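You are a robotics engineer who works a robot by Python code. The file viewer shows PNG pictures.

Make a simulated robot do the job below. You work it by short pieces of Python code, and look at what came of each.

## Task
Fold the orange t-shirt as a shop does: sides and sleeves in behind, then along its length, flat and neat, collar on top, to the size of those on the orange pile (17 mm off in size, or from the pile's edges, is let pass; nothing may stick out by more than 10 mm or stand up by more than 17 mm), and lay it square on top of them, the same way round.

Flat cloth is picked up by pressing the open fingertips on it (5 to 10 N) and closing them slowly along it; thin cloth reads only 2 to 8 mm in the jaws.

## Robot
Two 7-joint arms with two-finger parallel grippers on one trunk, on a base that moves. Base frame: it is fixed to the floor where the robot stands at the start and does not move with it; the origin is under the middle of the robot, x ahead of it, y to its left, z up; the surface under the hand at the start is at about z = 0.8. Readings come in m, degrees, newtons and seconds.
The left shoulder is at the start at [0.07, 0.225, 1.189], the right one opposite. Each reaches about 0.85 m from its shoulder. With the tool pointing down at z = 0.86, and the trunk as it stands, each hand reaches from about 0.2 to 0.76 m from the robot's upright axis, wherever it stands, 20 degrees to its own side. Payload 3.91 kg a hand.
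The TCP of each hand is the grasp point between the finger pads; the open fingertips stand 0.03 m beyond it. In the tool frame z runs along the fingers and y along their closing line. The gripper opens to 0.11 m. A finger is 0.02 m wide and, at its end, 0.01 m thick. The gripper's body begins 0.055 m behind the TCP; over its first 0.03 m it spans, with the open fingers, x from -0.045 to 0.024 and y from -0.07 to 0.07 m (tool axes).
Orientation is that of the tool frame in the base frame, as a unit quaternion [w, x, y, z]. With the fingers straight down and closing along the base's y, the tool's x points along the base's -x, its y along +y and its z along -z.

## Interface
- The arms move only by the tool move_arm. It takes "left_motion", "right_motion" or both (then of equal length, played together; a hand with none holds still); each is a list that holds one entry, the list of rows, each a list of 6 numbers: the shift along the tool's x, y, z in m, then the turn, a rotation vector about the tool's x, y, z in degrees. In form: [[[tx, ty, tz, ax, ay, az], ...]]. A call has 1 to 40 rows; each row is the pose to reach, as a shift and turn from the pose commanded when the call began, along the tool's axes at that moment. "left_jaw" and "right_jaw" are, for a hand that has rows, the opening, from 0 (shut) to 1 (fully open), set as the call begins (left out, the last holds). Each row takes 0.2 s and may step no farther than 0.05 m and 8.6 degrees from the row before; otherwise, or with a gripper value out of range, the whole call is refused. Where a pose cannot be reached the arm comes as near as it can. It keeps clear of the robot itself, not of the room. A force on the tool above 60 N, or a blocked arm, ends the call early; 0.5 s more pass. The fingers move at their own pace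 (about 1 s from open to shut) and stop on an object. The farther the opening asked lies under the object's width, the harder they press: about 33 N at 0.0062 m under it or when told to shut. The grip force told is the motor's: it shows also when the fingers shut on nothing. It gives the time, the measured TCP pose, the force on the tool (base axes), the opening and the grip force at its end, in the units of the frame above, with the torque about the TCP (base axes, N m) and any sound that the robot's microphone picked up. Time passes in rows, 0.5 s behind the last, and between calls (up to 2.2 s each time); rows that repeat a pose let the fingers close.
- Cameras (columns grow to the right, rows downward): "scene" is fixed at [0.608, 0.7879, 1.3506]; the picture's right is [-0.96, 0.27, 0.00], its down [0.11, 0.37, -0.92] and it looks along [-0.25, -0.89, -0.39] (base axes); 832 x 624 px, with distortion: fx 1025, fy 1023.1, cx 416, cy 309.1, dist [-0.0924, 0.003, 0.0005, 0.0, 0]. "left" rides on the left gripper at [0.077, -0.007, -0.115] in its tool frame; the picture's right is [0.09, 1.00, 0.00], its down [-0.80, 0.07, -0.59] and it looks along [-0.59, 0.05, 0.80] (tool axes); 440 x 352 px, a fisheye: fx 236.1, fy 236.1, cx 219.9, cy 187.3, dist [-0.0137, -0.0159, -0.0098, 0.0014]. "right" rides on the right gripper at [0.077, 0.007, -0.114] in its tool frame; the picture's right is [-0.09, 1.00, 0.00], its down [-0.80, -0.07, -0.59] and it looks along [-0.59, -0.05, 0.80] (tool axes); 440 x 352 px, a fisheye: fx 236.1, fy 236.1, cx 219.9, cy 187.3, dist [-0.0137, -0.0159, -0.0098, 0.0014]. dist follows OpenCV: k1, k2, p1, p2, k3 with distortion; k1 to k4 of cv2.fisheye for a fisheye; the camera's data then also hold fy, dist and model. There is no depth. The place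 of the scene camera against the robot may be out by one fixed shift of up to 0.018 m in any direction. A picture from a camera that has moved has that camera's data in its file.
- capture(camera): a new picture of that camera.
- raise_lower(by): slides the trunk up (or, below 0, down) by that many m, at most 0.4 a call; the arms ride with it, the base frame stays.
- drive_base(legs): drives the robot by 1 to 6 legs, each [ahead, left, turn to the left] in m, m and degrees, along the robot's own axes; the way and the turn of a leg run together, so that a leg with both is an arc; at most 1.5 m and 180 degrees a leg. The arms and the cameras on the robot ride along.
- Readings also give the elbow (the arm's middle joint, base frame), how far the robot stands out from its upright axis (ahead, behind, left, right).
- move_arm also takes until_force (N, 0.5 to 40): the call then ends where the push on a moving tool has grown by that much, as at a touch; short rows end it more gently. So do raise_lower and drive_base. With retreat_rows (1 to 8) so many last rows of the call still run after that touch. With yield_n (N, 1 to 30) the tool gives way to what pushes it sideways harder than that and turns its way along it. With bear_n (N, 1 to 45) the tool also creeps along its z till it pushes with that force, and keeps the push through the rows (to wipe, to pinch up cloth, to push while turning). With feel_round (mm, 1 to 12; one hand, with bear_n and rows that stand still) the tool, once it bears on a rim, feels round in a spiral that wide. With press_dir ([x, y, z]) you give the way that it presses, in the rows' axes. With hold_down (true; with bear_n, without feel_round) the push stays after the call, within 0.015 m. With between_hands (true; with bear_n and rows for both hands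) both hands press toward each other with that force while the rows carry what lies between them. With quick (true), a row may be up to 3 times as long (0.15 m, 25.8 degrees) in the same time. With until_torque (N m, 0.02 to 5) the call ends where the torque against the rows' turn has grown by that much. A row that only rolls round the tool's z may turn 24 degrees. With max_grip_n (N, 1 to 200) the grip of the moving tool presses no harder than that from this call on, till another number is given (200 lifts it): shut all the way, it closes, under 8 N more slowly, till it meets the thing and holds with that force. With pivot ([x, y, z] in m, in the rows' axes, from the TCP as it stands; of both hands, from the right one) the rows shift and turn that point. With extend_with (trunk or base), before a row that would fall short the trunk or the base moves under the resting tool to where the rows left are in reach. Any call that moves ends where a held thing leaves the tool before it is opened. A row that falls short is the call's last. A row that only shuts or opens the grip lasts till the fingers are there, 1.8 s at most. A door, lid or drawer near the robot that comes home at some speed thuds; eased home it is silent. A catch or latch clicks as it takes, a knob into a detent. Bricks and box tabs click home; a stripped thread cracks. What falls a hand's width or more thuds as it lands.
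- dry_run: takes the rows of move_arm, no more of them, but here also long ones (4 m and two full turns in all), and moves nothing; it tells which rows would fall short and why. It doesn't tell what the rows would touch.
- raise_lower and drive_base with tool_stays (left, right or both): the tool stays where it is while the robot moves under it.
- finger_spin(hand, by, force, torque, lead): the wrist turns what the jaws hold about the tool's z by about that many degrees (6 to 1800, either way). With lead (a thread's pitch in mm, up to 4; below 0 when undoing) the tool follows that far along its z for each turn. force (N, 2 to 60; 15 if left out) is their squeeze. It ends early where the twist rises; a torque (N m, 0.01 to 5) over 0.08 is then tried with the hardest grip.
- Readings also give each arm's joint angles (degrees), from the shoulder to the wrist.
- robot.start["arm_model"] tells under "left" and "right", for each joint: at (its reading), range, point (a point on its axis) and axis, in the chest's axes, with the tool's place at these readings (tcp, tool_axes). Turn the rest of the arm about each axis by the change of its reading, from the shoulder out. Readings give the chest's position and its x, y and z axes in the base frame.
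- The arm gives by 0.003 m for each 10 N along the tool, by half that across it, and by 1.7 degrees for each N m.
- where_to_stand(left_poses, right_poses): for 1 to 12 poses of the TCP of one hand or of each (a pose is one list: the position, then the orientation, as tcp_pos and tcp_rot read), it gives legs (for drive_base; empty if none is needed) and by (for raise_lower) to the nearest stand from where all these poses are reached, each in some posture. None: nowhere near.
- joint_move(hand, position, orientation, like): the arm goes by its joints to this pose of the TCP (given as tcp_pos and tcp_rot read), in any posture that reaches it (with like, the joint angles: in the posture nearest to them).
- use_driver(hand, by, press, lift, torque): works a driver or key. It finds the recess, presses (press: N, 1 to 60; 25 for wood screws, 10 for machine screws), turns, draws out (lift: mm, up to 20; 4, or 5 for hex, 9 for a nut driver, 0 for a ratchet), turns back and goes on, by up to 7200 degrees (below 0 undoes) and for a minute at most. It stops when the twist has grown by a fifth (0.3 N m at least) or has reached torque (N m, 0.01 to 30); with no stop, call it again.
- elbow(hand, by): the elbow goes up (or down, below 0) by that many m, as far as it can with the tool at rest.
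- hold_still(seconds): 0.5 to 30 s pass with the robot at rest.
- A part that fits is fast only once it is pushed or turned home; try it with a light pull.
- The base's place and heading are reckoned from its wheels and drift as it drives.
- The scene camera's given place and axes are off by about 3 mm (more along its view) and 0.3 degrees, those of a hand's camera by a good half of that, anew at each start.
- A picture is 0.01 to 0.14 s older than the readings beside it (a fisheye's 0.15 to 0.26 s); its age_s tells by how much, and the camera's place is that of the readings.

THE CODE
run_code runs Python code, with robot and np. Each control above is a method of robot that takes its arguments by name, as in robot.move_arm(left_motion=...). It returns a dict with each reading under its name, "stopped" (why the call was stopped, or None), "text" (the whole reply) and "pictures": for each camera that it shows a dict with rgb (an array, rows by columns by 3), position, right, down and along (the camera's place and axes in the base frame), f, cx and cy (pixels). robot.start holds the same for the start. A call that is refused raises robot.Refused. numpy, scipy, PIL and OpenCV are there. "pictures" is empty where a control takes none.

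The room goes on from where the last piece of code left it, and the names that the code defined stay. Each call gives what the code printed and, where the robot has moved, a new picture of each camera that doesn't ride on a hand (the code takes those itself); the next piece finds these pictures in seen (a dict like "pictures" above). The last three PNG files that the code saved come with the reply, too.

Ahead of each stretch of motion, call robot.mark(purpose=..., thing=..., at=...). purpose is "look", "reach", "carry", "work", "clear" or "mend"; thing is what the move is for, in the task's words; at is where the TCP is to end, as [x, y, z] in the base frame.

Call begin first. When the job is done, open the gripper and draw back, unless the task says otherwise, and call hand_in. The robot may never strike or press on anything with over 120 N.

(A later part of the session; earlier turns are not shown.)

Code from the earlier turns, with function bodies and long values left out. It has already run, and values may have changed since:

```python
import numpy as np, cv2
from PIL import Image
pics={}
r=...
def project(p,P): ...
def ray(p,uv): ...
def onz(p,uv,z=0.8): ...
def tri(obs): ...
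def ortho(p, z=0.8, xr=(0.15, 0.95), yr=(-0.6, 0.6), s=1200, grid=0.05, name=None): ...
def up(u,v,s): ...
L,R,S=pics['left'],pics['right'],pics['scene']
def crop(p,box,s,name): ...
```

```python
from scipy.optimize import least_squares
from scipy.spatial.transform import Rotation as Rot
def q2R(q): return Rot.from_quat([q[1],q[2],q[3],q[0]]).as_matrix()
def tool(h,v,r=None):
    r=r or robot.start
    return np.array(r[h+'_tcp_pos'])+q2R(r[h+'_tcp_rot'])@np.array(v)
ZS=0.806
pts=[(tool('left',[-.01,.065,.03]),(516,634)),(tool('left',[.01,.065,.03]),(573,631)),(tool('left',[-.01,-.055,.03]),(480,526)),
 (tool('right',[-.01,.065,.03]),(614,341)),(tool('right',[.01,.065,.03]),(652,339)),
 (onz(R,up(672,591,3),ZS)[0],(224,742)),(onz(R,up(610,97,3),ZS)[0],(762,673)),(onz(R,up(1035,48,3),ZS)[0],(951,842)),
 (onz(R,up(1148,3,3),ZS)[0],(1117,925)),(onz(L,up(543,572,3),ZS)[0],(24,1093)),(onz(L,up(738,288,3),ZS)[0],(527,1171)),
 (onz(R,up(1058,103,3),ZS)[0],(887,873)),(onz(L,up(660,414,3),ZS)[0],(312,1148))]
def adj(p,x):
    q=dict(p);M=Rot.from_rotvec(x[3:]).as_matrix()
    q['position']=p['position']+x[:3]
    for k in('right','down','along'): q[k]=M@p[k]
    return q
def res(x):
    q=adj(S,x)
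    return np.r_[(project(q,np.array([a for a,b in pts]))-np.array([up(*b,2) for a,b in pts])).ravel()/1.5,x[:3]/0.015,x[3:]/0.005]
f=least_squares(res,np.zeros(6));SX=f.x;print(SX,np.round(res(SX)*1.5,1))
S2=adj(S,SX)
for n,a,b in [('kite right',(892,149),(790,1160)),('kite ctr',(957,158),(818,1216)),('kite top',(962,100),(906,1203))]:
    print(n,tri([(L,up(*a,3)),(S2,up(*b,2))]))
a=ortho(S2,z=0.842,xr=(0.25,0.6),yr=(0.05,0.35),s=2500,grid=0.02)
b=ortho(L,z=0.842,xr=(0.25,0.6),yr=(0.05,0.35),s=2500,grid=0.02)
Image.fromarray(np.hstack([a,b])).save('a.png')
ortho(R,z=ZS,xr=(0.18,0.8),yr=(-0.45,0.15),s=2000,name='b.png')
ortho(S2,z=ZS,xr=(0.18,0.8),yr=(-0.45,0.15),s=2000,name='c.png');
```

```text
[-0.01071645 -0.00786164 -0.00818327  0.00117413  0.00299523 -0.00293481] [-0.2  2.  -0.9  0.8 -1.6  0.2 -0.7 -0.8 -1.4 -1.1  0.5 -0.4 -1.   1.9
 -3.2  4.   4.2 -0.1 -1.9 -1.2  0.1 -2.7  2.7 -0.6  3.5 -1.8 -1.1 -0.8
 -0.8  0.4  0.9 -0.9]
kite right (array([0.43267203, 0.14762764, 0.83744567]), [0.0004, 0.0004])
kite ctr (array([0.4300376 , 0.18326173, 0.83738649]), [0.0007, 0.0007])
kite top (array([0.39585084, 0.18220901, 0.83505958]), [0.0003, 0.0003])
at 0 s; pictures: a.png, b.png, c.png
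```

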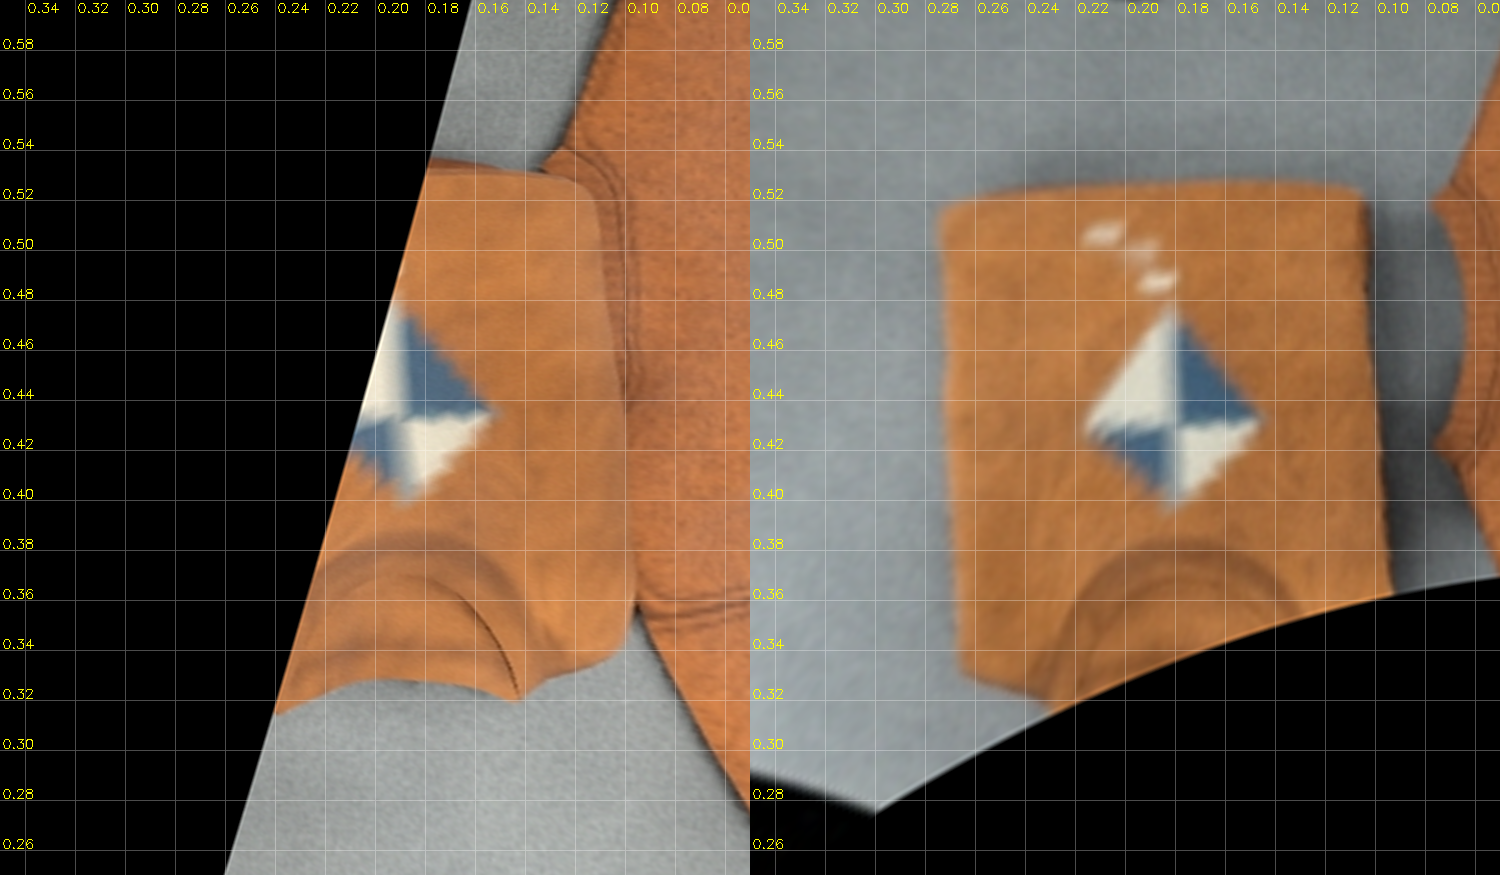

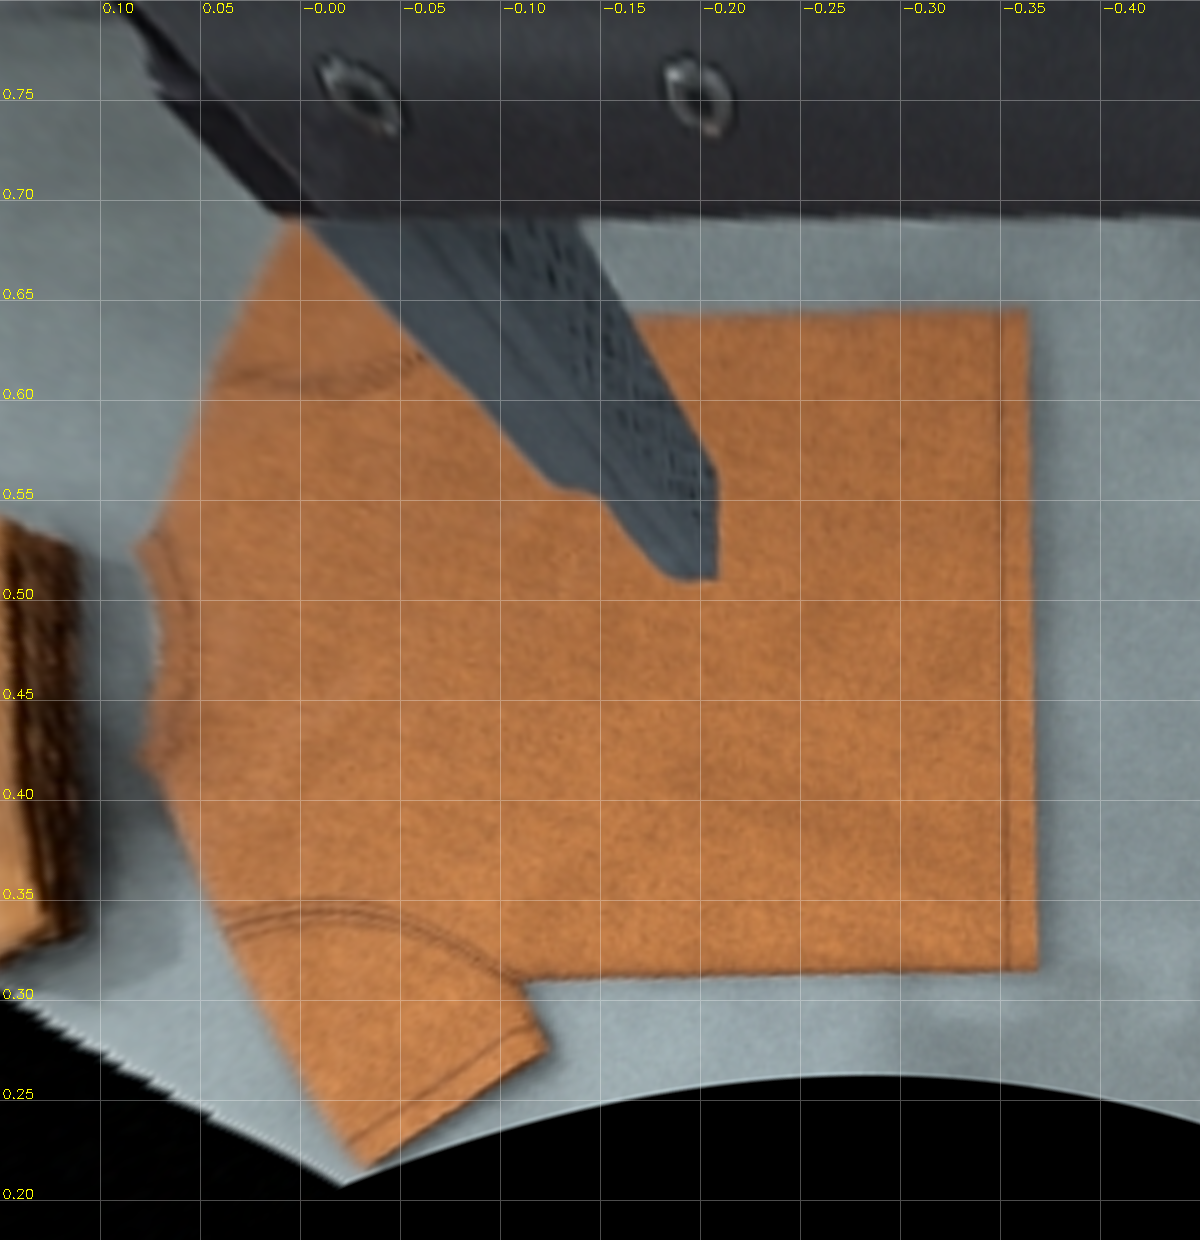

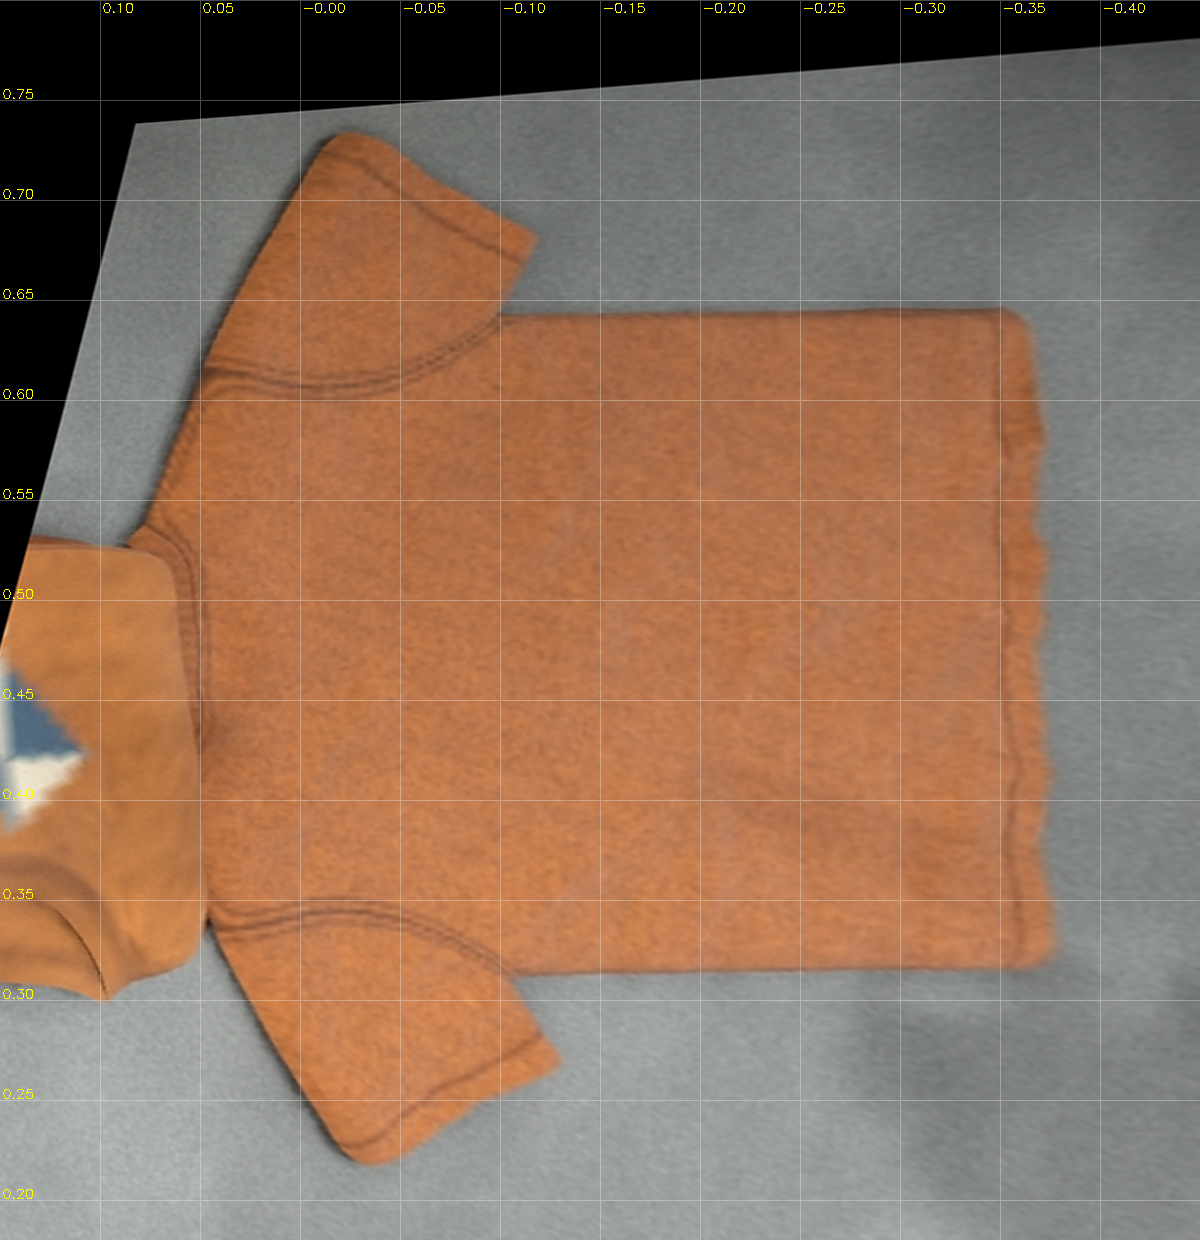

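```python
for z in (0.2,0.3,0.4,0.5,0.6):
    print(z,np.round(onz(S2,[up(1305,1045,2),up(1410,998,2),up(1440,1180,2)],z),3).tolist())
print('table',np.round(onz(S2,[up(885,555,2),up(0,643,2),up(1478,1247,2)],0.8),3))
print('chest',[np.round(S2['position']+ray(S2,up(u,v,2))[0]*((y-S2['position'][1])/ray(S2,up(u,v,2))[0][1]),3) for u,v,y in[(1225,450,-0.1),(1450,612,0.1),(1410,450,0.08),(1540,620,-0.04),(1590,640,0.04)]])
crop(S,(600,250,832,624),4,'a.png')
dn=[0,0,1,0]
for lp,rp in [([0.715,-0.06,0.835],[0.635,-0.34,0.835]),([0.24,-0.06,0.835],[0.325,-0.34,0.835])]:
    r=robot.where_to_stand(left_poses=[lp+dn],right_poses=[rp+dn]);print(r)
```

```text
0.2 [[-0.301, -0.684, 0.2], [-0.442, -0.728, 0.2], [-0.317, -0.463, 0.2]]
0.3 [[-0.222, -0.556, 0.3], [-0.351, -0.596, 0.3], [-0.237, -0.354, 0.3]]
0.4 [[-0.144, -0.428, 0.4], [-0.26, -0.464, 0.4], [-0.157, -0.245, 0.4]]
0.5 [[-0.065, -0.3, 0.5], [-0.169, -0.332, 0.5], [-0.077, -0.136, 0.5]]
0.6 [[0.014, -0.171, 0.6], [-0.078, -0.2, 0.6], [0.003, -0.027, 0.6]]
table [[ 0.17  -0.567  0.8  ]
 [ 0.792 -0.57   0.8  ]
 [ 0.171  0.232  0.8  ]]
chest [array([ 0.141, -0.1  ,  1.026]), array([0.135, 0.1  , 1.018]), array([0.15 , 0.08 , 1.084]), array([-0.015, -0.04 ,  0.941]), array([0.015, 0.04 , 0.967])]
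{'stopped': None, 'text': 'legs: [[0.075, -0.15, 0.0], [0.0, 0.0, -15.0]]\nby: -0.1', 'legs': [[0.075, -0.15, 0.0], [0.0, 0.0, -15.0]], 'by': -0.1, 'pictures': {}}
{'stopped': None, 'text': 'legs: []\nby: 0.1', 'legs': [], 'by': 0.1, 'pictures': {}}
at 0 s; pictures: scene, a.png
```

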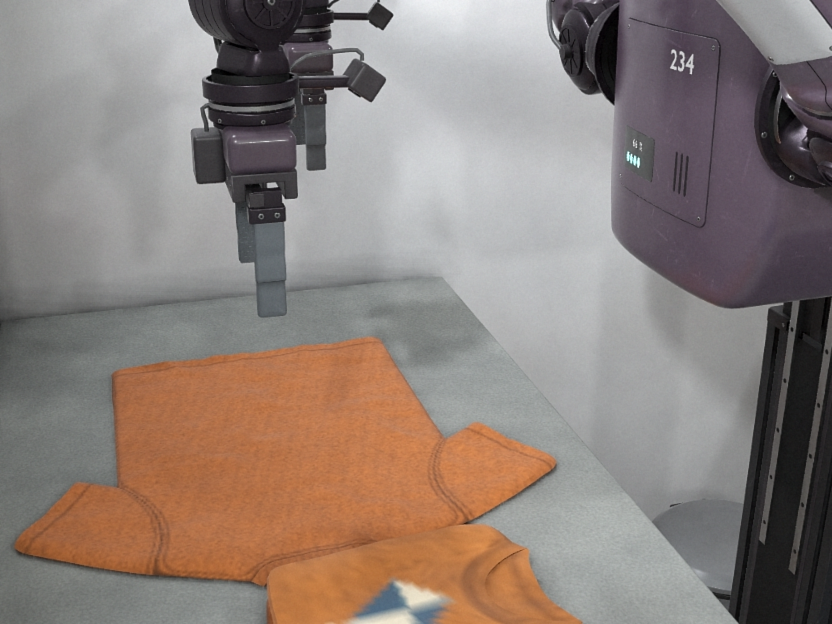

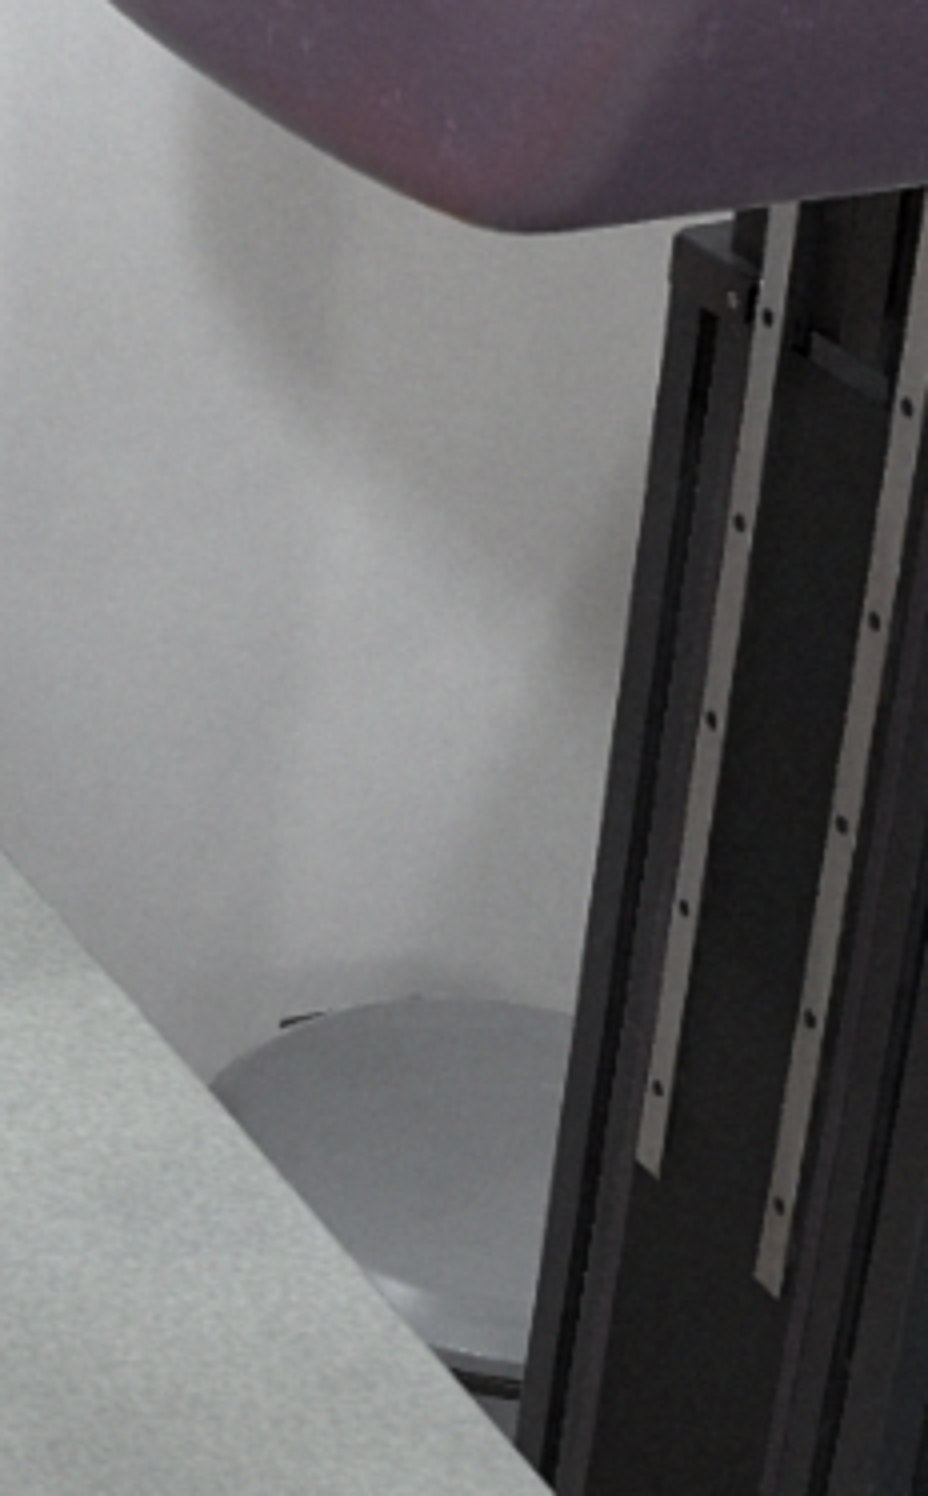

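```python
AM=robot.start['arm_model']
C0=np.array(robot.start['chest position']);CA=np.array(robot.start['chest axes']).T
def rv(a,t):
    a=np.array(a,float);a/=np.linalg.norm(a);K=np.array([[0,-a[2],a[1]],[a[2],0,-a[0]],[-a[1],a[0],0]])
    return np.eye(3)+np.sin(t)*K+(1-np.cos(t))*K@K
def fk(h,q,C=C0,A=CA):
    m=AM[h];Rm=np.eye(3);t=np.zeros(3);P=[]
    for i in range(7):
        p=np.array(m['point'][i]);P.append(Rm@p+t)
        Ri=rv(m['axis'][i],np.radians(q[i]-m['at'][i]))
        t=t+Rm@(p-Ri@p);Rm=Rm@Ri
    return C+A@(Rm@np.array(m['tcp'])+t),A@Rm@np.array(m['tool_axes']).T,[C+A@p for p in P]
for h in('left','right'):
    p,Rm,P=fk(h,robot.start[h+'_joint angles']);print(p,np.round(Rm,3),np.round(P,3))
R0=np.array([[-1,0,0],[0,1,0],[0,0,-1.]])
def ori(lean=0,yaw=0,roll=0):
    # lean>0: the hand's body leans toward +x (before yaw), about the closing line
    return rv([0,0,1],np.radians(yaw))@rv([0,1,0],np.radians(lean))@rv([1,0,0],np.radians(roll))@R0
def R2q(M):
    q=Rot.from_matrix(M).as_quat();return [float(q[3]),float(q[0]),float(q[1]),float(q[2])]
def stand(b):
    M=rv([0,0,1],np.radians(b[2]));return M@C0+[b[0],b[1],b[3]],M@CA
def ik(h,p,M,q0,b=(0,0,0,0),w=0.002):
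    C,A=stand(b);rg=np.array(AM[h]['range'],float);q0=np.clip(q0,rg[:,0]+2.1,rg[:,1]-2.1)
    def f(q):
        pp,MM,_=fk(h,q,C,A);return np.r_[(pp-p)*100,Rot.from_matrix(MM@M.T).as_rotvec()*20,(q-q0)*w*0.1]
    s=least_squares(f,q0,bounds=(rg[:,0]+2,rg[:,1]-2),max_nfev=60)
    return s.x,np.linalg.norm(s.fun[:3])*10,np.degrees(np.linalg.norm(s.fun[3:6])/20),fk(h,s.x,C,A)[2][3]
r=robot.dry_run(left_motion=[[[-0.15,-0.1,0.2,0,0,0]]]);print(r)
for b in[(0,0,0,0),(0,0,0,-0.1),(0.08,-0.08,0,0),(0.08,-0.08,0,-0.08),(0.1,-0.12,0,-0.05),(0.1,0,-10,-0.05)]:
    print(b)
    for h,p,l in[('left',[.715,-.05,.83],0),('left',[.715,-.05,.83],-15),('left',[.39,-.05,.83],-45),('left',[.22,-.05,.83],-30),('left',[.24,-.05,.83],0),('left',[.56,-.05,.83],30),('right',[.635,-.34,.83],0),('right',[.47,-.34,.83],-45),('right',[.30,-.34,.83],-30),('right',[.49,-.34,.83],40)]:
        q,e,ea,el=ik(h,np.array(p),ori(l),np.array(robot.start[h+'_joint angles']),b)
        print('  ',h,p,l,np.round(q),round(e,1),round(ea,1),np.round(el,2))
```

```text
[0.49846563 0.04839946 1.08707861] [[-1.     0.003  0.018]
 [ 0.002  1.    -0.009]
 [-0.018 -0.009 -1.   ]] [[0.07  0.155 1.189]
 [0.07  0.225 1.189]
 [0.137 0.246 1.246]
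 [0.301 0.276 1.375]
 [0.449 0.035 1.335]
 [0.495 0.05  1.277]
 [0.496 0.05  1.222]]
[ 0.39305452 -0.33813103  1.09179428] [[-1.     0.     0.012]
 [ 0.     1.    -0.014]
 [-0.012 -0.014 -1.   ]] [[ 0.07  -0.155  1.189]
 [ 0.07  -0.225  1.189]
 [ 0.077 -0.291  1.25 ]
 [ 0.114 -0.44   1.394]
 [ 0.357 -0.301  1.339]
 [ 0.391 -0.335  1.282]
 [ 0.391 -0.336  1.227]]
{'stopped': None, 'text': 'left hand would fall short: row 1 (row 1: joint 2, 3 at its end (1 is at the shoulder); short by 0.057 m and 0.0 degrees; the last pose is in reach with the trunk moved by -0.1 m; with extend_with the robot looks for a place from which the rows are in reach)', 'left hand would fall short': 'row 1 (row 1: joint 2, 3 at its end (1 is at the shoulder); short by 0.057 m and 0.0 degrees; the last pose is in reach with the trunk moved by -0.1 m; with extend_with the robot looks for a place from which the rows are in reach)', 'pictures': {}}
(0, 0, 0, 0)
   left [0.715, -0.05, 0.83] 0 [  84.  -21. -145.   16.  -46.   42.  154.] 41.2 13.5 [0.34 0.11 1.14]
   left [0.715, -0.05, 0.83] -15 [  85.  -21. -145.   20.  -42.   31.  157.] 21.7 6.8 [0.34 0.11 1.15]
   left [0.39, -0.05, 0.83] -45 [ 38.  15. -78. 110. -53. -95. 132.] 0.0 0.0 [0.25 0.29 0.96]
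   left [0.22, -0.05, 0.83] -30 [  23.   17.  -89.  125.  -22. -110.  110.] 0.0 0.0 [0.18 0.29 0.92]
   left [0.24, -0.05, 0.83] 0 [ 56.  19. -86. 115. -82. -29. 170.] 32.6 16.8 [0.31 0.3  1.03]
   left [0.56, -0.05, 0.83] 30 [  90.  -20. -145.   32.  -58.   67.  155.] 25.2 10.9 [0.35 0.11 1.17]
   right [0.635, -0.34, 0.83] 0 [-64. 145.  23.  79. -31.  24. 139.] 48.5 11.4 [ 0.3  -0.39  1.28]
   right [0.47, -0.34, 0.83] -45 [-17.  80. -17. 120. -13. -34.  88.] 0.0 0.0 [ 0.07 -0.52  1.13]
   right [0.3, -0.34, 0.83] -30 [-19. 119. -46. 141.   9. -32. 105.] 0.0 0.0 [ 0.12 -0.5   1.31]
   right [0.49, -0.34, 0.83] 40 [-64. 145.  23.  84. -56.  46. 130.] 48.9 18.4 [ 0.3  -0.39  1.28]
(0, 0, 0, -0.1)
   left [0.715, -0.05, 0.83] 0 [  95.  -21. -145.   20.  -51.   50.  154.] 33.6 12.2 [0.35 0.11 1.1 ]
   left [0.715, -0.05, 0.83] -15 [  97.  -21. -145.   25.  -47.   39.  158.] 14.5 5.1 [0.35 0.11 1.11]
   left [0.39, -0.05, 0.83] -45 [  29.   13.  -65.  122.  -33. -106.   98.] 0.0 0.0 [0.22 0.27 0.83]
   left [0.22, -0.05, 0.83] -30 [  30.   18.  -90.  139.    0. -113.   90.] 15.4 7.5 [0.22 0.3  0.84]
   left [0.24, -0.05, 0.83] 0 [ 80.  18. -86. 117. -82.   1. 170.] 49.2 24.9 [0.36 0.3  1.04]
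   left [0.56, -0.05, 0.83] 30 [ 104.  -18. -145.   41.  -57.   76.  159.] 20.7 9.6 [0.35 0.12 1.14]
   right [0.635, -0.34, 0.83] 0 [-64. 145.  39.  69. -55.  30. 126.] 20.0 7.0 [ 0.3  -0.39  1.19]
   right [0.47, -0.34, 0.83] -45 [ -9. 108. -17. 131. -20. -28. 118.] 0.0 0.0 [ 0.1  -0.51  1.17]
   right [0.3, -0.34, 0.83] -30 [ 132.  130. -125.  142.  -82.  -19.  103.] 28.0 6.0 [-0.06 -0.47  0.96]
   right [0.49, -0.34, 0.83] 40 [-64. 145.  35.  76. -82.  47. 115.] 29.1 14.6 [ 0.3  -0.39  1.18]
(0.08, -0.08, 0, 0)
   left [0.715, -0.05, 0.83] 0 [  90.  -15. -145.   29.  -55.   46.  149.] 0.0 0.0 [0.44 0.06 1.17]
   left [0.715, -0.05, 0.83] -15 [  95.   -1. -128.   56.  -53.   11.  154.] 0.0 0.0 [0.45 0.12 1.2 ]
   left [0.39, -0.05, 0.83] -45 [ 44.  33. -97. 130. -35. -99. 130.] 0.0 0.0 [0.33 0.29 1.  ]
   left [0.22, -0.05, 0.83] -30 [  44.   22. -124.  139.   -0. -113.  121.] 0.3 0.1 [0.34 0.24 0.98]
   left [0.24, -0.05, 0.83] 0 [ 34.  40. -80. 139. -82. -49. 170.] 32.9 16.8 [0.29 0.32 0.99]
   left [0.56, -0.05, 0.83] 30 [  94.  -10. -139.   50.  -70.   60.  146.] 0.0 0.0 [0.44 0.08 1.2 ]
   right [0.635, -0.34, 0.83] 0 [-64. 145.  31.  92. -40.  18. 146.] 25.4 6.6 [ 0.38 -0.47  1.28]
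   right [0.47, -0.34, 0.83] -45 [-33.  73. -17. 135.   8. -48.  67.] 0.0 0.0 [ 0.11 -0.59  1.1 ]
   right [0.3, -0.34, 0.83] -30 [-43. -21.  47. 142. -80. -44.  36.] 33.7 7.6 [-0.04 -0.21  0.97]
   right [0.49, -0.34, 0.83] 40 [-64. 145.  29.  97. -56.  43. 143.] 34.0 12.5 [ 0.38 -0.47  1.28]
(0.08, -0.08, 0, -0.08)
   left [0.715, -0.05, 0.83] 0 [ 100.  -12. -138.   36.  -64.   46.  145.] 0.0 0.0 [0.44 0.07 1.14]
   left [0.715, -0.05, 0.83] -15 [ 107.    0. -129.   63.  -55.   18.  158.] 0.0 0.0 [0.44 0.13 1.18]
   left [0.39, -0.05, 0.83] -45 [  34.   34.  -82.  141.  -23. -107.  106.] 0.0 0.0 [0.3 0.3 0.9]
   left [0.22, -0.05, 0.83] -30 [  40.   23. -114.  142.   -0. -113.  112.] 53.2 4.2 [0.32 0.25 0.89]
   left [0.24, -0.05, 0.83] 0 [ 53.  42. -78. 142. -82. -20. 170.] 60.2 24.1 [0.34 0.33 0.97]
   left [0.56, -0.05, 0.83] 30 [ 106.   -8. -138.   59.  -72.   65.  147.] 0.0 0.0 [0.44 0.09 1.18]
   right [0.635, -0.34, 0.83] 0 [-64. 145.  45.  86. -60.  23. 139.] 4.0 1.4 [ 0.38 -0.47  1.21]
   right [0.47, -0.34, 0.83] -45 [-12. -21.  38. 142. -82. -69.  43.] 4.9 1.6 [ 0.11 -0.21  0.83]
   right [0.3, -0.34, 0.83] -30 [-49.   2.  53. 142. -82. -19.  56.] 80.2 17.0 [-0.07 -0.33  0.9 ]
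   right [0.49, -0.34, 0.83] 40 [-64. 145.  40.  93. -79.  47. 132.] 17.2 7.1 [ 0.38 -0.47  1.21]
(0.1, -0.12, 0, -0.05)
   left [0.715, -0.05, 0.83] 0 [ 101.   -1. -132.   52.  -61.   34.  147.] 0.0 0.0 [0.47 0.09 1.19]
   left [0.715, -0.05, 0.83] -15 [ 105.    9. -128.   73.  -53.   11.  157.] 0.0 0.0 [0.46 0.14 1.2 ]
   left [0.39, -0.05, 0.83] -45 [  13.   36.  -63.  142.  -64. -106.  131.] 0.0 0.0 [0.24 0.27 0.89]
   left [0.22, -0.05, 0.83] -30 [  46.   23. -128.  142.   -1. -113.  126.] 50.9 1.0 [0.37 0.21 0.94]
   left [0.24, -0.05, 0.83] 0 [ 47.  46. -82. 142. -82. -28. 170.] 61.5 18.7 [0.33 0.31 0.99]
   left [0.56, -0.05, 0.83] 30 [ 103.    3. -131.   68.  -73.   53.  147.] 0.0 0.0 [0.47 0.1  1.19]
   right [0.635, -0.34, 0.83] 0 [-64. 145.  43.  94. -53.  18. 147.] 12.0 3.8 [ 0.4  -0.51  1.24]
   right [0.47, -0.34, 0.83] -45 [-64. 119.  10. 142.  17. -60. 104.] 17.4 1.4 [ 0.31 -0.61  1.19]
   right [0.3, -0.34, 0.83] -30 [-49. -21.  49. 142. -82. -29.  35.] 76.6 16.7 [-0.04 -0.25  0.94]
   right [0.49, -0.34, 0.83] 40 [-64. 145.  39. 100. -67.  45. 145.] 22.7 8.9 [ 0.4  -0.51  1.24]
(0.1, 0, -10, -0.05)
   left [0.715, -0.05, 0.83] 0 [ 101.   -2. -131.   50.  -62.   34.  157.] 0.0 0.0 [0.5  0.13 1.18]
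   left [0.715, -0.05, 0.83] -15 [ 104.    5. -128.   70.  -56.   11.  168.] 0.0 0.0 [0.5  0.17 1.2 ]
   left [0.39, -0.05, 0.83] -45 [  48.   23. -103.  131.    0. -113.  109.] 3.5 1.7 [0.43 0.27 0.95]
   left [0.22, -0.05, 0.83] -30 [  35.   18. -111.  138.    0. -113.  119.] 23.0 11.2 [0.38 0.26 0.9 ]
   left [0.24, -0.05, 0.83] 0 [  -6.   20.  -72.  139.    0. -113.   83.] 12.1 5.9 [0.2  0.3  0.85]
   left [0.56, -0.05, 0.83] 30 [ 101.    2. -127.   67.  -70.   53.  161.] 0.0 0.0 [0.5  0.15 1.18]
   right [0.635, -0.34, 0.83] 0 [-64. 145.  40.  87. -49.  21. 133.] 24.8 7.5 [ 0.33 -0.43  1.24]
   right [0.47, -0.34, 0.83] -45 [-28. 103. -12. 136.  -4. -35.  99.] 0.0 0.0 [ 0.13 -0.53  1.19]
   right [0.3, -0.34, 0.83] -30 [ 129.  145. -134.  142.  -77.  -23.   78.] 35.2 8.3 [-0.08 -0.38  0.98]
   right [0.49, -0.34, 0.83] 40 [-64. 145.  38.  93. -74.  41. 125.] 34.9 13.8 [ 0.33 -0.43  1.24]
at 0 s; pictures: scene
```

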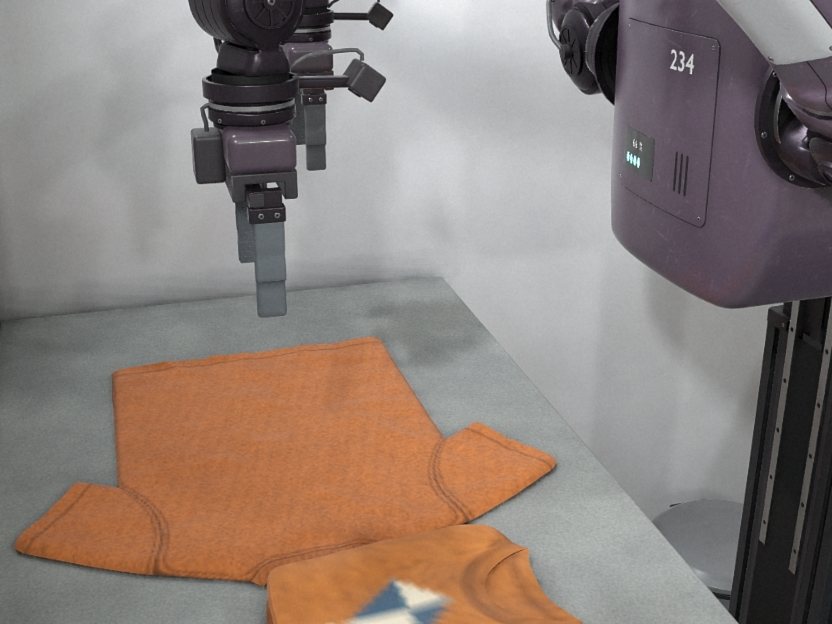

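```python
import copy,time
AM=copy.deepcopy(robot.start['arm_model'])
for h in('left','right'):
    AM[h]['tcp']=(CA.T@(np.array(robot.start[h+'_tcp_pos'])-C0)).tolist()
    AM[h]['tool_axes']=(CA.T@q2R(robot.start[h+'_tcp_rot'])).T.tolist()
def brv(a,t):
    a=np.array(a,float);a/=np.linalg.norm(a);K=np.array([[0,-a[2],a[1]],[a[2],0,-a[0]],[-a[1],a[0],0]])
    return np.eye(3)+np.sin(t)[:,None,None]*K+(1-np.cos(t))[:,None,None]*(K@K)
def bfk(h,Q,C,A):
    m=AM[h];n=len(Q);Rm=np.tile(A,(n,1,1));t=np.tile(C,(n,1));P=[];Z=[]
    for i in range(7):
        p=np.array(m['point'][i]);P.append(Rm@p+t);Z.append(Rm@np.array(m['axis'][i]))
        Ri=brv(m['axis'][i],np.radians(Q[:,i]-m['at'][i]))
        t=t+np.einsum('nij,nj->ni',Rm,p-Ri@p);Rm=Rm@Ri
    return Rm@np.array(m['tcp'])+t,Rm@np.array(m['tool_axes']).T,np.stack(P,1),np.stack(Z,1)
def bik(h,p,M,b,Q=None,n=150,it=60,mg=3):
    C,A=stand(b);rg=np.array(AM[h]['range'],float)
    if Q is None: Q=np.random.uniform(rg[:,0],rg[:,1],(n,7))
    for k in range(it):
        pp,MM,P,Z=bfk(h,Q,C,A)
        e=np.c_[p-pp,0.2*Rot.from_matrix(M@MM.transpose(0,2,1)).as_rotvec()]
        J=np.concatenate([np.cross(Z,pp[:,None]-P),0.2*Z],2).transpose(0,2,1)
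        for rep in range(2):
            dq=np.einsum('nji,nj->ni',J,np.linalg.solve(J@J.transpose(0,2,1)+2e-4*np.eye(6),e[...,None])[...,0])
            blk=((Q<=rg[:,0]+mg+1e-6)&(dq<0))|((Q>=rg[:,1]-mg-1e-6)&(dq>0))
            J=J*(~blk)[:,None,:]
        dq=np.degrees(dq)*(~blk);dq/=np.maximum(1,np.abs(dq).max(1,keepdims=True)/25)
        Q=np.clip(Q+dq,rg[:,0]+mg,rg[:,1]-mg)
    ok=np.linalg.norm(e,axis=1)<0.001
    return Q[ok],P[ok][:,3],Q,np.linalg.norm(e,axis=1)
def survey(h,p,M,b):
    Q,E,_,_=bik(h,np.array(p),M,b)
    out=[]
    for nm,mask in(('A',Q[:,1]<=90),('B',Q[:,1]>90)):
        if mask.any():
            q=Q[mask];e=E[mask];i=e[:,2].argmin();j=e[:,2].argmax()
            out.append(f"{nm}: lo{np.round(e[i],2).tolist()}{q[i].astype(int).tolist()} hi{np.round(e[j],2).tolist()}{q[j].astype(int).tolist()}")
    return ' | '.join(out) or 'none'
t0=time.time()
for b in[(0,0,0,0.05),(0.08,-0.05,0,0)]:
    print(b)
    for h,p,l in[('left',[.715,-.05,.83],0),('left',[.39,-.05,.83],-40),('left',[.22,-.05,.83],-30),('left',[.24,-.05,.83],0),('left',[.55,-.05,.83],0),('left',[.56,-.05,.83],30),('right',[.635,-.34,.83],0),('right',[.47,-.34,.83],-40),('right',[.30,-.34,.83],-30),('right',[.32,-.34,.83],0),('right',[.47,-.34,.83],0),('right',[.49,-.34,.83],30)]:
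        print(' ',h,p,l,survey(h,p,ori(l),b))
print(time.time()-t0)
```

```text
(0, 0, 0, 0.05)
  left [0.715, -0.05, 0.83] 0 none
  left [0.39, -0.05, 0.83] -40 A: lo[0.08, 0.21, 0.94][0, 1, -69, 100, 79, -53, -13] hi[0.35, 0.11, 1.24][92, -19, -133, 102, -70, -41, -140]
  left [0.22, -0.05, 0.83] -30 A: lo[0.1, 0.27, 0.94][4, 11, -72, 115, -77, -111, 147] hi[-0.17, 0.11, 1.1][-62, -19, -53, 117, 54, -14, -42]
  left [0.24, -0.05, 0.83] 0 A: lo[0.05, 0.26, 0.94][-6, 10, -58, 118, -1, -105, 60] hi[0.34, 0.11, 1.32][109, -19, -130, 117, -40, -3, -140]
  left [0.55, -0.05, 0.83] 0 A: lo[0.22, 0.14, 1.0][28, -15, -25, 65, 1, -96, 28] hi[0.36, 0.16, 1.22][89, -9, -125, 54, -58, 18, 159]
  left [0.56, -0.05, 0.83] 30 none
  right [0.635, -0.34, 0.83] 0 A: lo[0.27, -0.26, 1.01][37, 6, 7, 57, 3, -94, -13] hi[0.37, -0.23, 1.24][93, 0, 143, 49, 44, 34, -151]
  right [0.47, -0.34, 0.83] -40 A: lo[0.01, -0.2, 0.95][-15, -6, 28, 114, -35, -55, 8] hi[0.16, -0.51, 1.23][94, 75, -143, 115, 0, -34, 102]
  right [0.3, -0.34, 0.83] -30 A: lo[-0.07, -0.14, 0.99][-32, -19, 46, 132, -65, -53, 20] hi[0.13, -0.51, 1.29][142, 71, 143, 135, 19, -37, 93] | B: lo[-0.01, -0.52, 1.23][84, 107, -143, 135, -1, -35, 76] hi[0.26, -0.45, 1.31][-62, 133, -24, 134, 36, -41, 108]
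  right [0.32, -0.34, 0.83] 0 A: lo[-0.01, -0.18, 0.95][-20, -10, 23, 127, -3, -104, -21] hi[0.15, -0.52, 1.25][109, 77, -143, 124, -58, -15, 130] | B: lo[0.16, -0.51, 1.26][-62, 105, 27, 124, -54, -14, 131] hi[0.27, -0.4, 1.38][-51, 143, -5, 126, -16, -5, 148]
  right [0.47, -0.34, 0.83] 0 A: lo[0.12, -0.24, 0.94][5, 1, 15, 101, -2, -106, -13] hi[0.35, -0.15, 1.31][106, -16, 141, 98, 41, 8, -168] | B: lo[0.3, -0.4, 1.33][-62, 143, 15, 99, -31, 12, 145] hi[0.3, -0.4, 1.33][-62, 143, 15, 99, -30, 12, 146]
  right [0.49, -0.34, 0.83] 30 A: lo[0.37, -0.22, 1.21][86, -3, 128, 48, 80, 43, -129] hi[0.37, -0.23, 1.25][94, -1, 143, 58, 60, 55, -145]
(0.08, -0.05, 0, 0)
  left [0.715, -0.05, 0.83] 0 A: lo[0.37, 0.09, 1.0][44, -15, -15, 51, 4, -96, 17] hi[0.44, 0.09, 1.19][94, -14, -143, 38, -50, 42, 156]
  left [0.39, -0.05, 0.83] -40 A: lo[0.21, 0.26, 0.91][10, 19, -62, 124, -80, -108, 143] hi[0.44, 0.18, 1.09][74, 3, -143, 124, 76, -106, 71]
  left [0.22, -0.05, 0.83] -30 A: lo[-0.09, 0.19, 1.01][-54, 6, -75, 130, 80, -14, -33] hi[-0.11, 0.18, 1.04][-61, 4, -70, 131, 73, -11, -34]
  left [0.24, -0.05, 0.83] 0 A: lo[0.1, 0.28, 0.91][-12, 23, -64, 137, -6, -110, 73] hi[0.4, 0.06, 1.3][116, -19, -120, 136, -44, -8, -123]
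  left [0.55, -0.05, 0.83] 0 A: lo[0.24, 0.13, 0.91][13, -7, -27, 96, 0, -111, 29] hi[0.45, 0.21, 1.2][93, 11, -112, 89, -67, 3, 168]
  left [0.56, -0.05, 0.83] 30 A: lo[0.44, 0.11, 1.18][91, -9, -128, 46, -80, 51, 139] hi[0.44, 0.11, 1.21][97, -9, -138, 55, -63, 60, 154]
  right [0.635, -0.34, 0.83] 0 A: lo[0.28, -0.29, 0.92][21, 2, 5, 88, 0, -110, -6] hi[0.43, -0.19, 1.28][110, -17, 143, 85, 43, 22, -157]
  right [0.47, -0.34, 0.83] -40 A: lo[0.0, -0.22, 0.93][-33, -12, 23, 135, -35, -56, 12] hi[0.16, -0.58, 1.17][93, 89, -143, 136, 1, -46, 89] | B: lo[0.16, -0.58, 1.17][165, 90, 143, 136, 1, -46, 89] hi[0.36, -0.45, 1.3][-57, 143, -10, 135, 23, -50, 127]
  right [0.3, -0.34, 0.83] -30 none
  right [0.32, -0.34, 0.83] 0 none
  right [0.47, -0.34, 0.83] 0 A: lo[0.28, -0.55, 1.15][71, 67, -86, 117, -80, -13, 138] hi[0.31, -0.52, 1.26][118, 56, -143, 120, -57, -2, 146] | B: lo[0.31, -0.52, 1.25][-62, 122, 37, 120, -58, -2, 145] hi[0.35, -0.45, 1.34][-48, 143, 11, 122, -32, 5, 156]
  right [0.49, -0.34, 0.83] 30 A: lo[0.39, -0.45, 1.22][100, 38, -128, 87, -80, 29, 130] hi[0.43, -0.19, 1.27][110, -18, 143, 93, 53, 44, -156]
1.5081660747528076
at 0 s; pictures: none, as the robot has not moved
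```

```python
def tipTCP(tip,M): return np.array(tip,float)-0.03*M[:,2]
def lst(h,tip,M,b,k=7):
    Q,E,_,_=bik(h,tipTCP(tip,M),M,b,n=500)
    print(h,tip,b,len(Q))
    if not len(Q): return
    C,A=stand(b);_,_,P,_=bfk(h,Q,C,A)
    ax=P[:,5]-P[:,1];ax/=np.linalg.norm(ax,axis=1,keepdims=True)
    dn=np.array([0,0,-1.])-ax*(-ax[:,2:3]);dn/=np.linalg.norm(dn,axis=1,keepdims=True)
    sd=np.cross(ax,dn)*(1 if h=='left' else -1)
    v=P[:,3]-P[:,1];sw=np.degrees(np.arctan2((v*sd).sum(1),(v*dn).sum(1)))
    seen_=set()
    for i in np.argsort(sw):
        key=(int(sw[i]//25),Q[i,1]>90,int((Q[i,2]+150)//100))
        if key in seen_: continue
        seen_.add(key);print('   ',int(sw[i]),np.round(E[i],2).tolist(),Q[i].astype(int).tolist())
for b in[(0,0,0,0.05)]:
    lst('right',[.322,-.34,.803],ori(0,0),b);lst('right',[.47,-.34,.81],ori(10,0),b)
    lst('left',[.235,-.04,.803],ori(0,180),b);lst('left',[.54,-.04,.81],ori(10,180),b)
for b in[(0.08,-0.05,0,0.0)]:
    lst('right',[.637,-.34,.803],ori(0,0),b);lst('right',[.49,-.34,.81],ori(-40,0),b)
    lst('left',[.718,-.04,.803],ori(0,0),b);lst('left',[.41,-.04,.81],ori(-30,0),b)
```

```text
right [0.322, -0.34, 0.803] (0, 0, 0, 0.05) 243
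    -13 [0.03, -0.13, 0.96] [-12, -19, 35, 126, -31, -106, -8]
    0 [-0.02, -0.19, 0.95] [-20, -7, 21, 127, 1, -104, -24]
    26 [-0.02, -0.31, 0.97] [-22, 17, 1, 124, 55, -109, -48]
    92 [0.09, -0.51, 1.15] [0, 73, -21, 121, -80, -25, 122]
    100 [0.11, -0.52, 1.18] [18, 79, -43, 122, -73, -22, 125]
    103 [0.11, -0.52, 1.19] [29, 81, -55, 122, -71, -21, 125]
    121 [0.15, -0.51, 1.26] [-62, 104, 28, 124, -55, -14, 131]
    125 [0.17, -0.51, 1.28] [-57, 108, 20, 124, -52, -13, 133]
    151 [0.24, -0.44, 1.36] [-49, 133, 0, 126, -27, -6, 143]
right [0.47, -0.34, 0.81] (0, 0, 0, 0.05) 102
    -146 [0.36, -0.17, 1.31] [107, -11, 143, 90, 41, 25, -167]
    110 [0.26, -0.45, 1.2] [78, 52, -97, 81, -80, 0, 119]
    126 [0.28, -0.44, 1.25] [96, 48, -124, 85, -67, 11, 126]
left [0.235, -0.04, 0.803] (0, 0, 0, 0.05) 145
    -19 [0.0, 0.17, 0.95] [-16, -7, -38, 112, -47, -111, -98]
    -5 [0.04, 0.23, 0.94] [-8, 3, -51, 114, -13, -108, -116]
    0 [0.06, 0.24, 0.94] [-3, 6, -57, 115, 1, -108, -124]
    93 [0.36, 0.21, 1.15] [73, 0, -104, 107, -80, -19, 17]
    100 [0.36, 0.2, 1.17] [78, -1, -109, 108, -75, -15, 19]
    126 [0.36, 0.15, 1.27] [98, -11, -123, 111, -53, -3, 29]
left [0.54, -0.04, 0.81] (0, 0, 0, 0.05) 271
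    -4 [0.23, 0.11, 1.01] [32, -19, -37, 58, 63, -88, 158]
    4 [0.22, 0.14, 0.99] [28, -13, -37, 68, 28, -92, -168]
    30 [0.29, 0.16, 1.04] [44, -10, -30, 52, -76, -80, -72]
    74 [0.34, 0.19, 1.11] [62, -3, -67, 49, -80, -42, -47]
    75 [0.34, 0.19, 1.11] [63, -3, -68, 49, -80, -41, -46]
    100 [0.36, 0.19, 1.16] [74, -3, -91, 53, -74, -19, -35]
    126 [0.37, 0.17, 1.22] [87, -6, -116, 58, -62, 2, -21]
    151 [0.36, 0.14, 1.27] [99, -14, -140, 65, -43, 19, -1]
right [0.637, -0.34, 0.803] (0.08, -0.05, 0, 0.0) 194
    -146 [0.43, -0.2, 1.28] [111, -17, 143, 85, 43, 23, -157]
    -8 [0.29, -0.26, 0.93] [25, -4, 18, 86, -32, -112, 14]
    0 [0.28, -0.29, 0.92] [22, 2, 6, 88, -1, -110, -5]
    103 [0.38, -0.47, 1.15] [80, 43, -90, 75, -80, -5, 121]
    126 [0.39, -0.45, 1.22] [99, 39, -123, 80, -64, 10, 131]
right [0.49, -0.34, 0.81] (0.08, -0.05, 0, 0.0) 280
    -10 [0.02, -0.18, 0.93] [-30, -19, 26, 135, -37, -58, 5]
    1 [-0.0, -0.24, 0.93] [-33, -8, 22, 135, -35, -56, 16]
    25 [-0.02, -0.35, 0.95] [-39, 14, 15, 135, -29, -52, 35]
    50 [0.01, -0.46, 1.01] [-43, 38, 10, 136, -21, -49, 54]
    80 [0.08, -0.55, 1.1] [-47, 68, 4, 136, -9, -47, 75]
    101 [0.16, -0.58, 1.17] [-62, 88, 13, 136, 0, -46, 89]
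    102 [0.16, -0.58, 1.17] [94, 90, -143, 136, 0, -46, 89]
    102 [0.16, -0.58, 1.18] [-3, 90, -45, 136, 0, -46, 90]
    102 [0.16, -0.58, 1.18] [166, 89, 143, 136, 0, -46, 90]
    128 [0.26, -0.55, 1.25] [-52, 115, -5, 136, 11, -47, 107]
    151 [0.34, -0.48, 1.3] [-55, 138, -9, 136, 20, -49, 123]
left [0.718, -0.04, 0.803] (0.08, -0.05, 0, 0.0) 223
    -175 [0.43, 0.07, 1.15] [84, -17, -126, 15, -72, 31, 130]
    -173 [0.43, 0.07, 1.15] [84, -17, -126, 14, -72, 31, 129]
    -14 [0.38, 0.07, 1.03] [51, -19, -18, 38, 52, -93, -25]
    0 [0.37, 0.1, 1.0] [44, -14, -13, 51, -2, -97, 22]
    26 [0.41, 0.11, 1.05] [58, -11, -8, 31, -62, -87, 76]
    127 [0.44, 0.1, 1.13] [81, -17, 128, 5, 73, 39, -86]
    136 [0.44, 0.1, 1.14] [76, -12, -40, 5, -73, -51, 92]
    161 [0.44, 0.1, 1.18] [91, -12, -137, 33, -59, 38, 147]
    175 [0.43, 0.08, 1.15] [85, -16, -127, 18, -71, 31, 131]
left [0.41, -0.04, 0.81] (0.08, -0.05, 0, 0.0) 208
    -49 [-0.01, 0.06, 0.96] [-38, -19, -51, 127, 77, -34, -60]
    3 [0.14, 0.22, 0.89] [-5, 10, -41, 127, -80, -105, 120]
    15 [0.18, 0.27, 0.9] [2, 20, -51, 129, -60, -100, 113]
    27 [0.22, 0.31, 0.93] [12, 29, -64, 131, -33, -97, 100]
    50 [0.31, 0.32, 0.99] [39, 33, -100, 131, 27, -97, 71]
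    75 [0.4, 0.25, 1.05] [62, 18, -127, 127, 77, -104, 49]
    125 [0.44, 0.12, 1.22] [97, -8, -122, 127, -80, -36, -131]
at 0 s; pictures: none, as the robot has not moved
```

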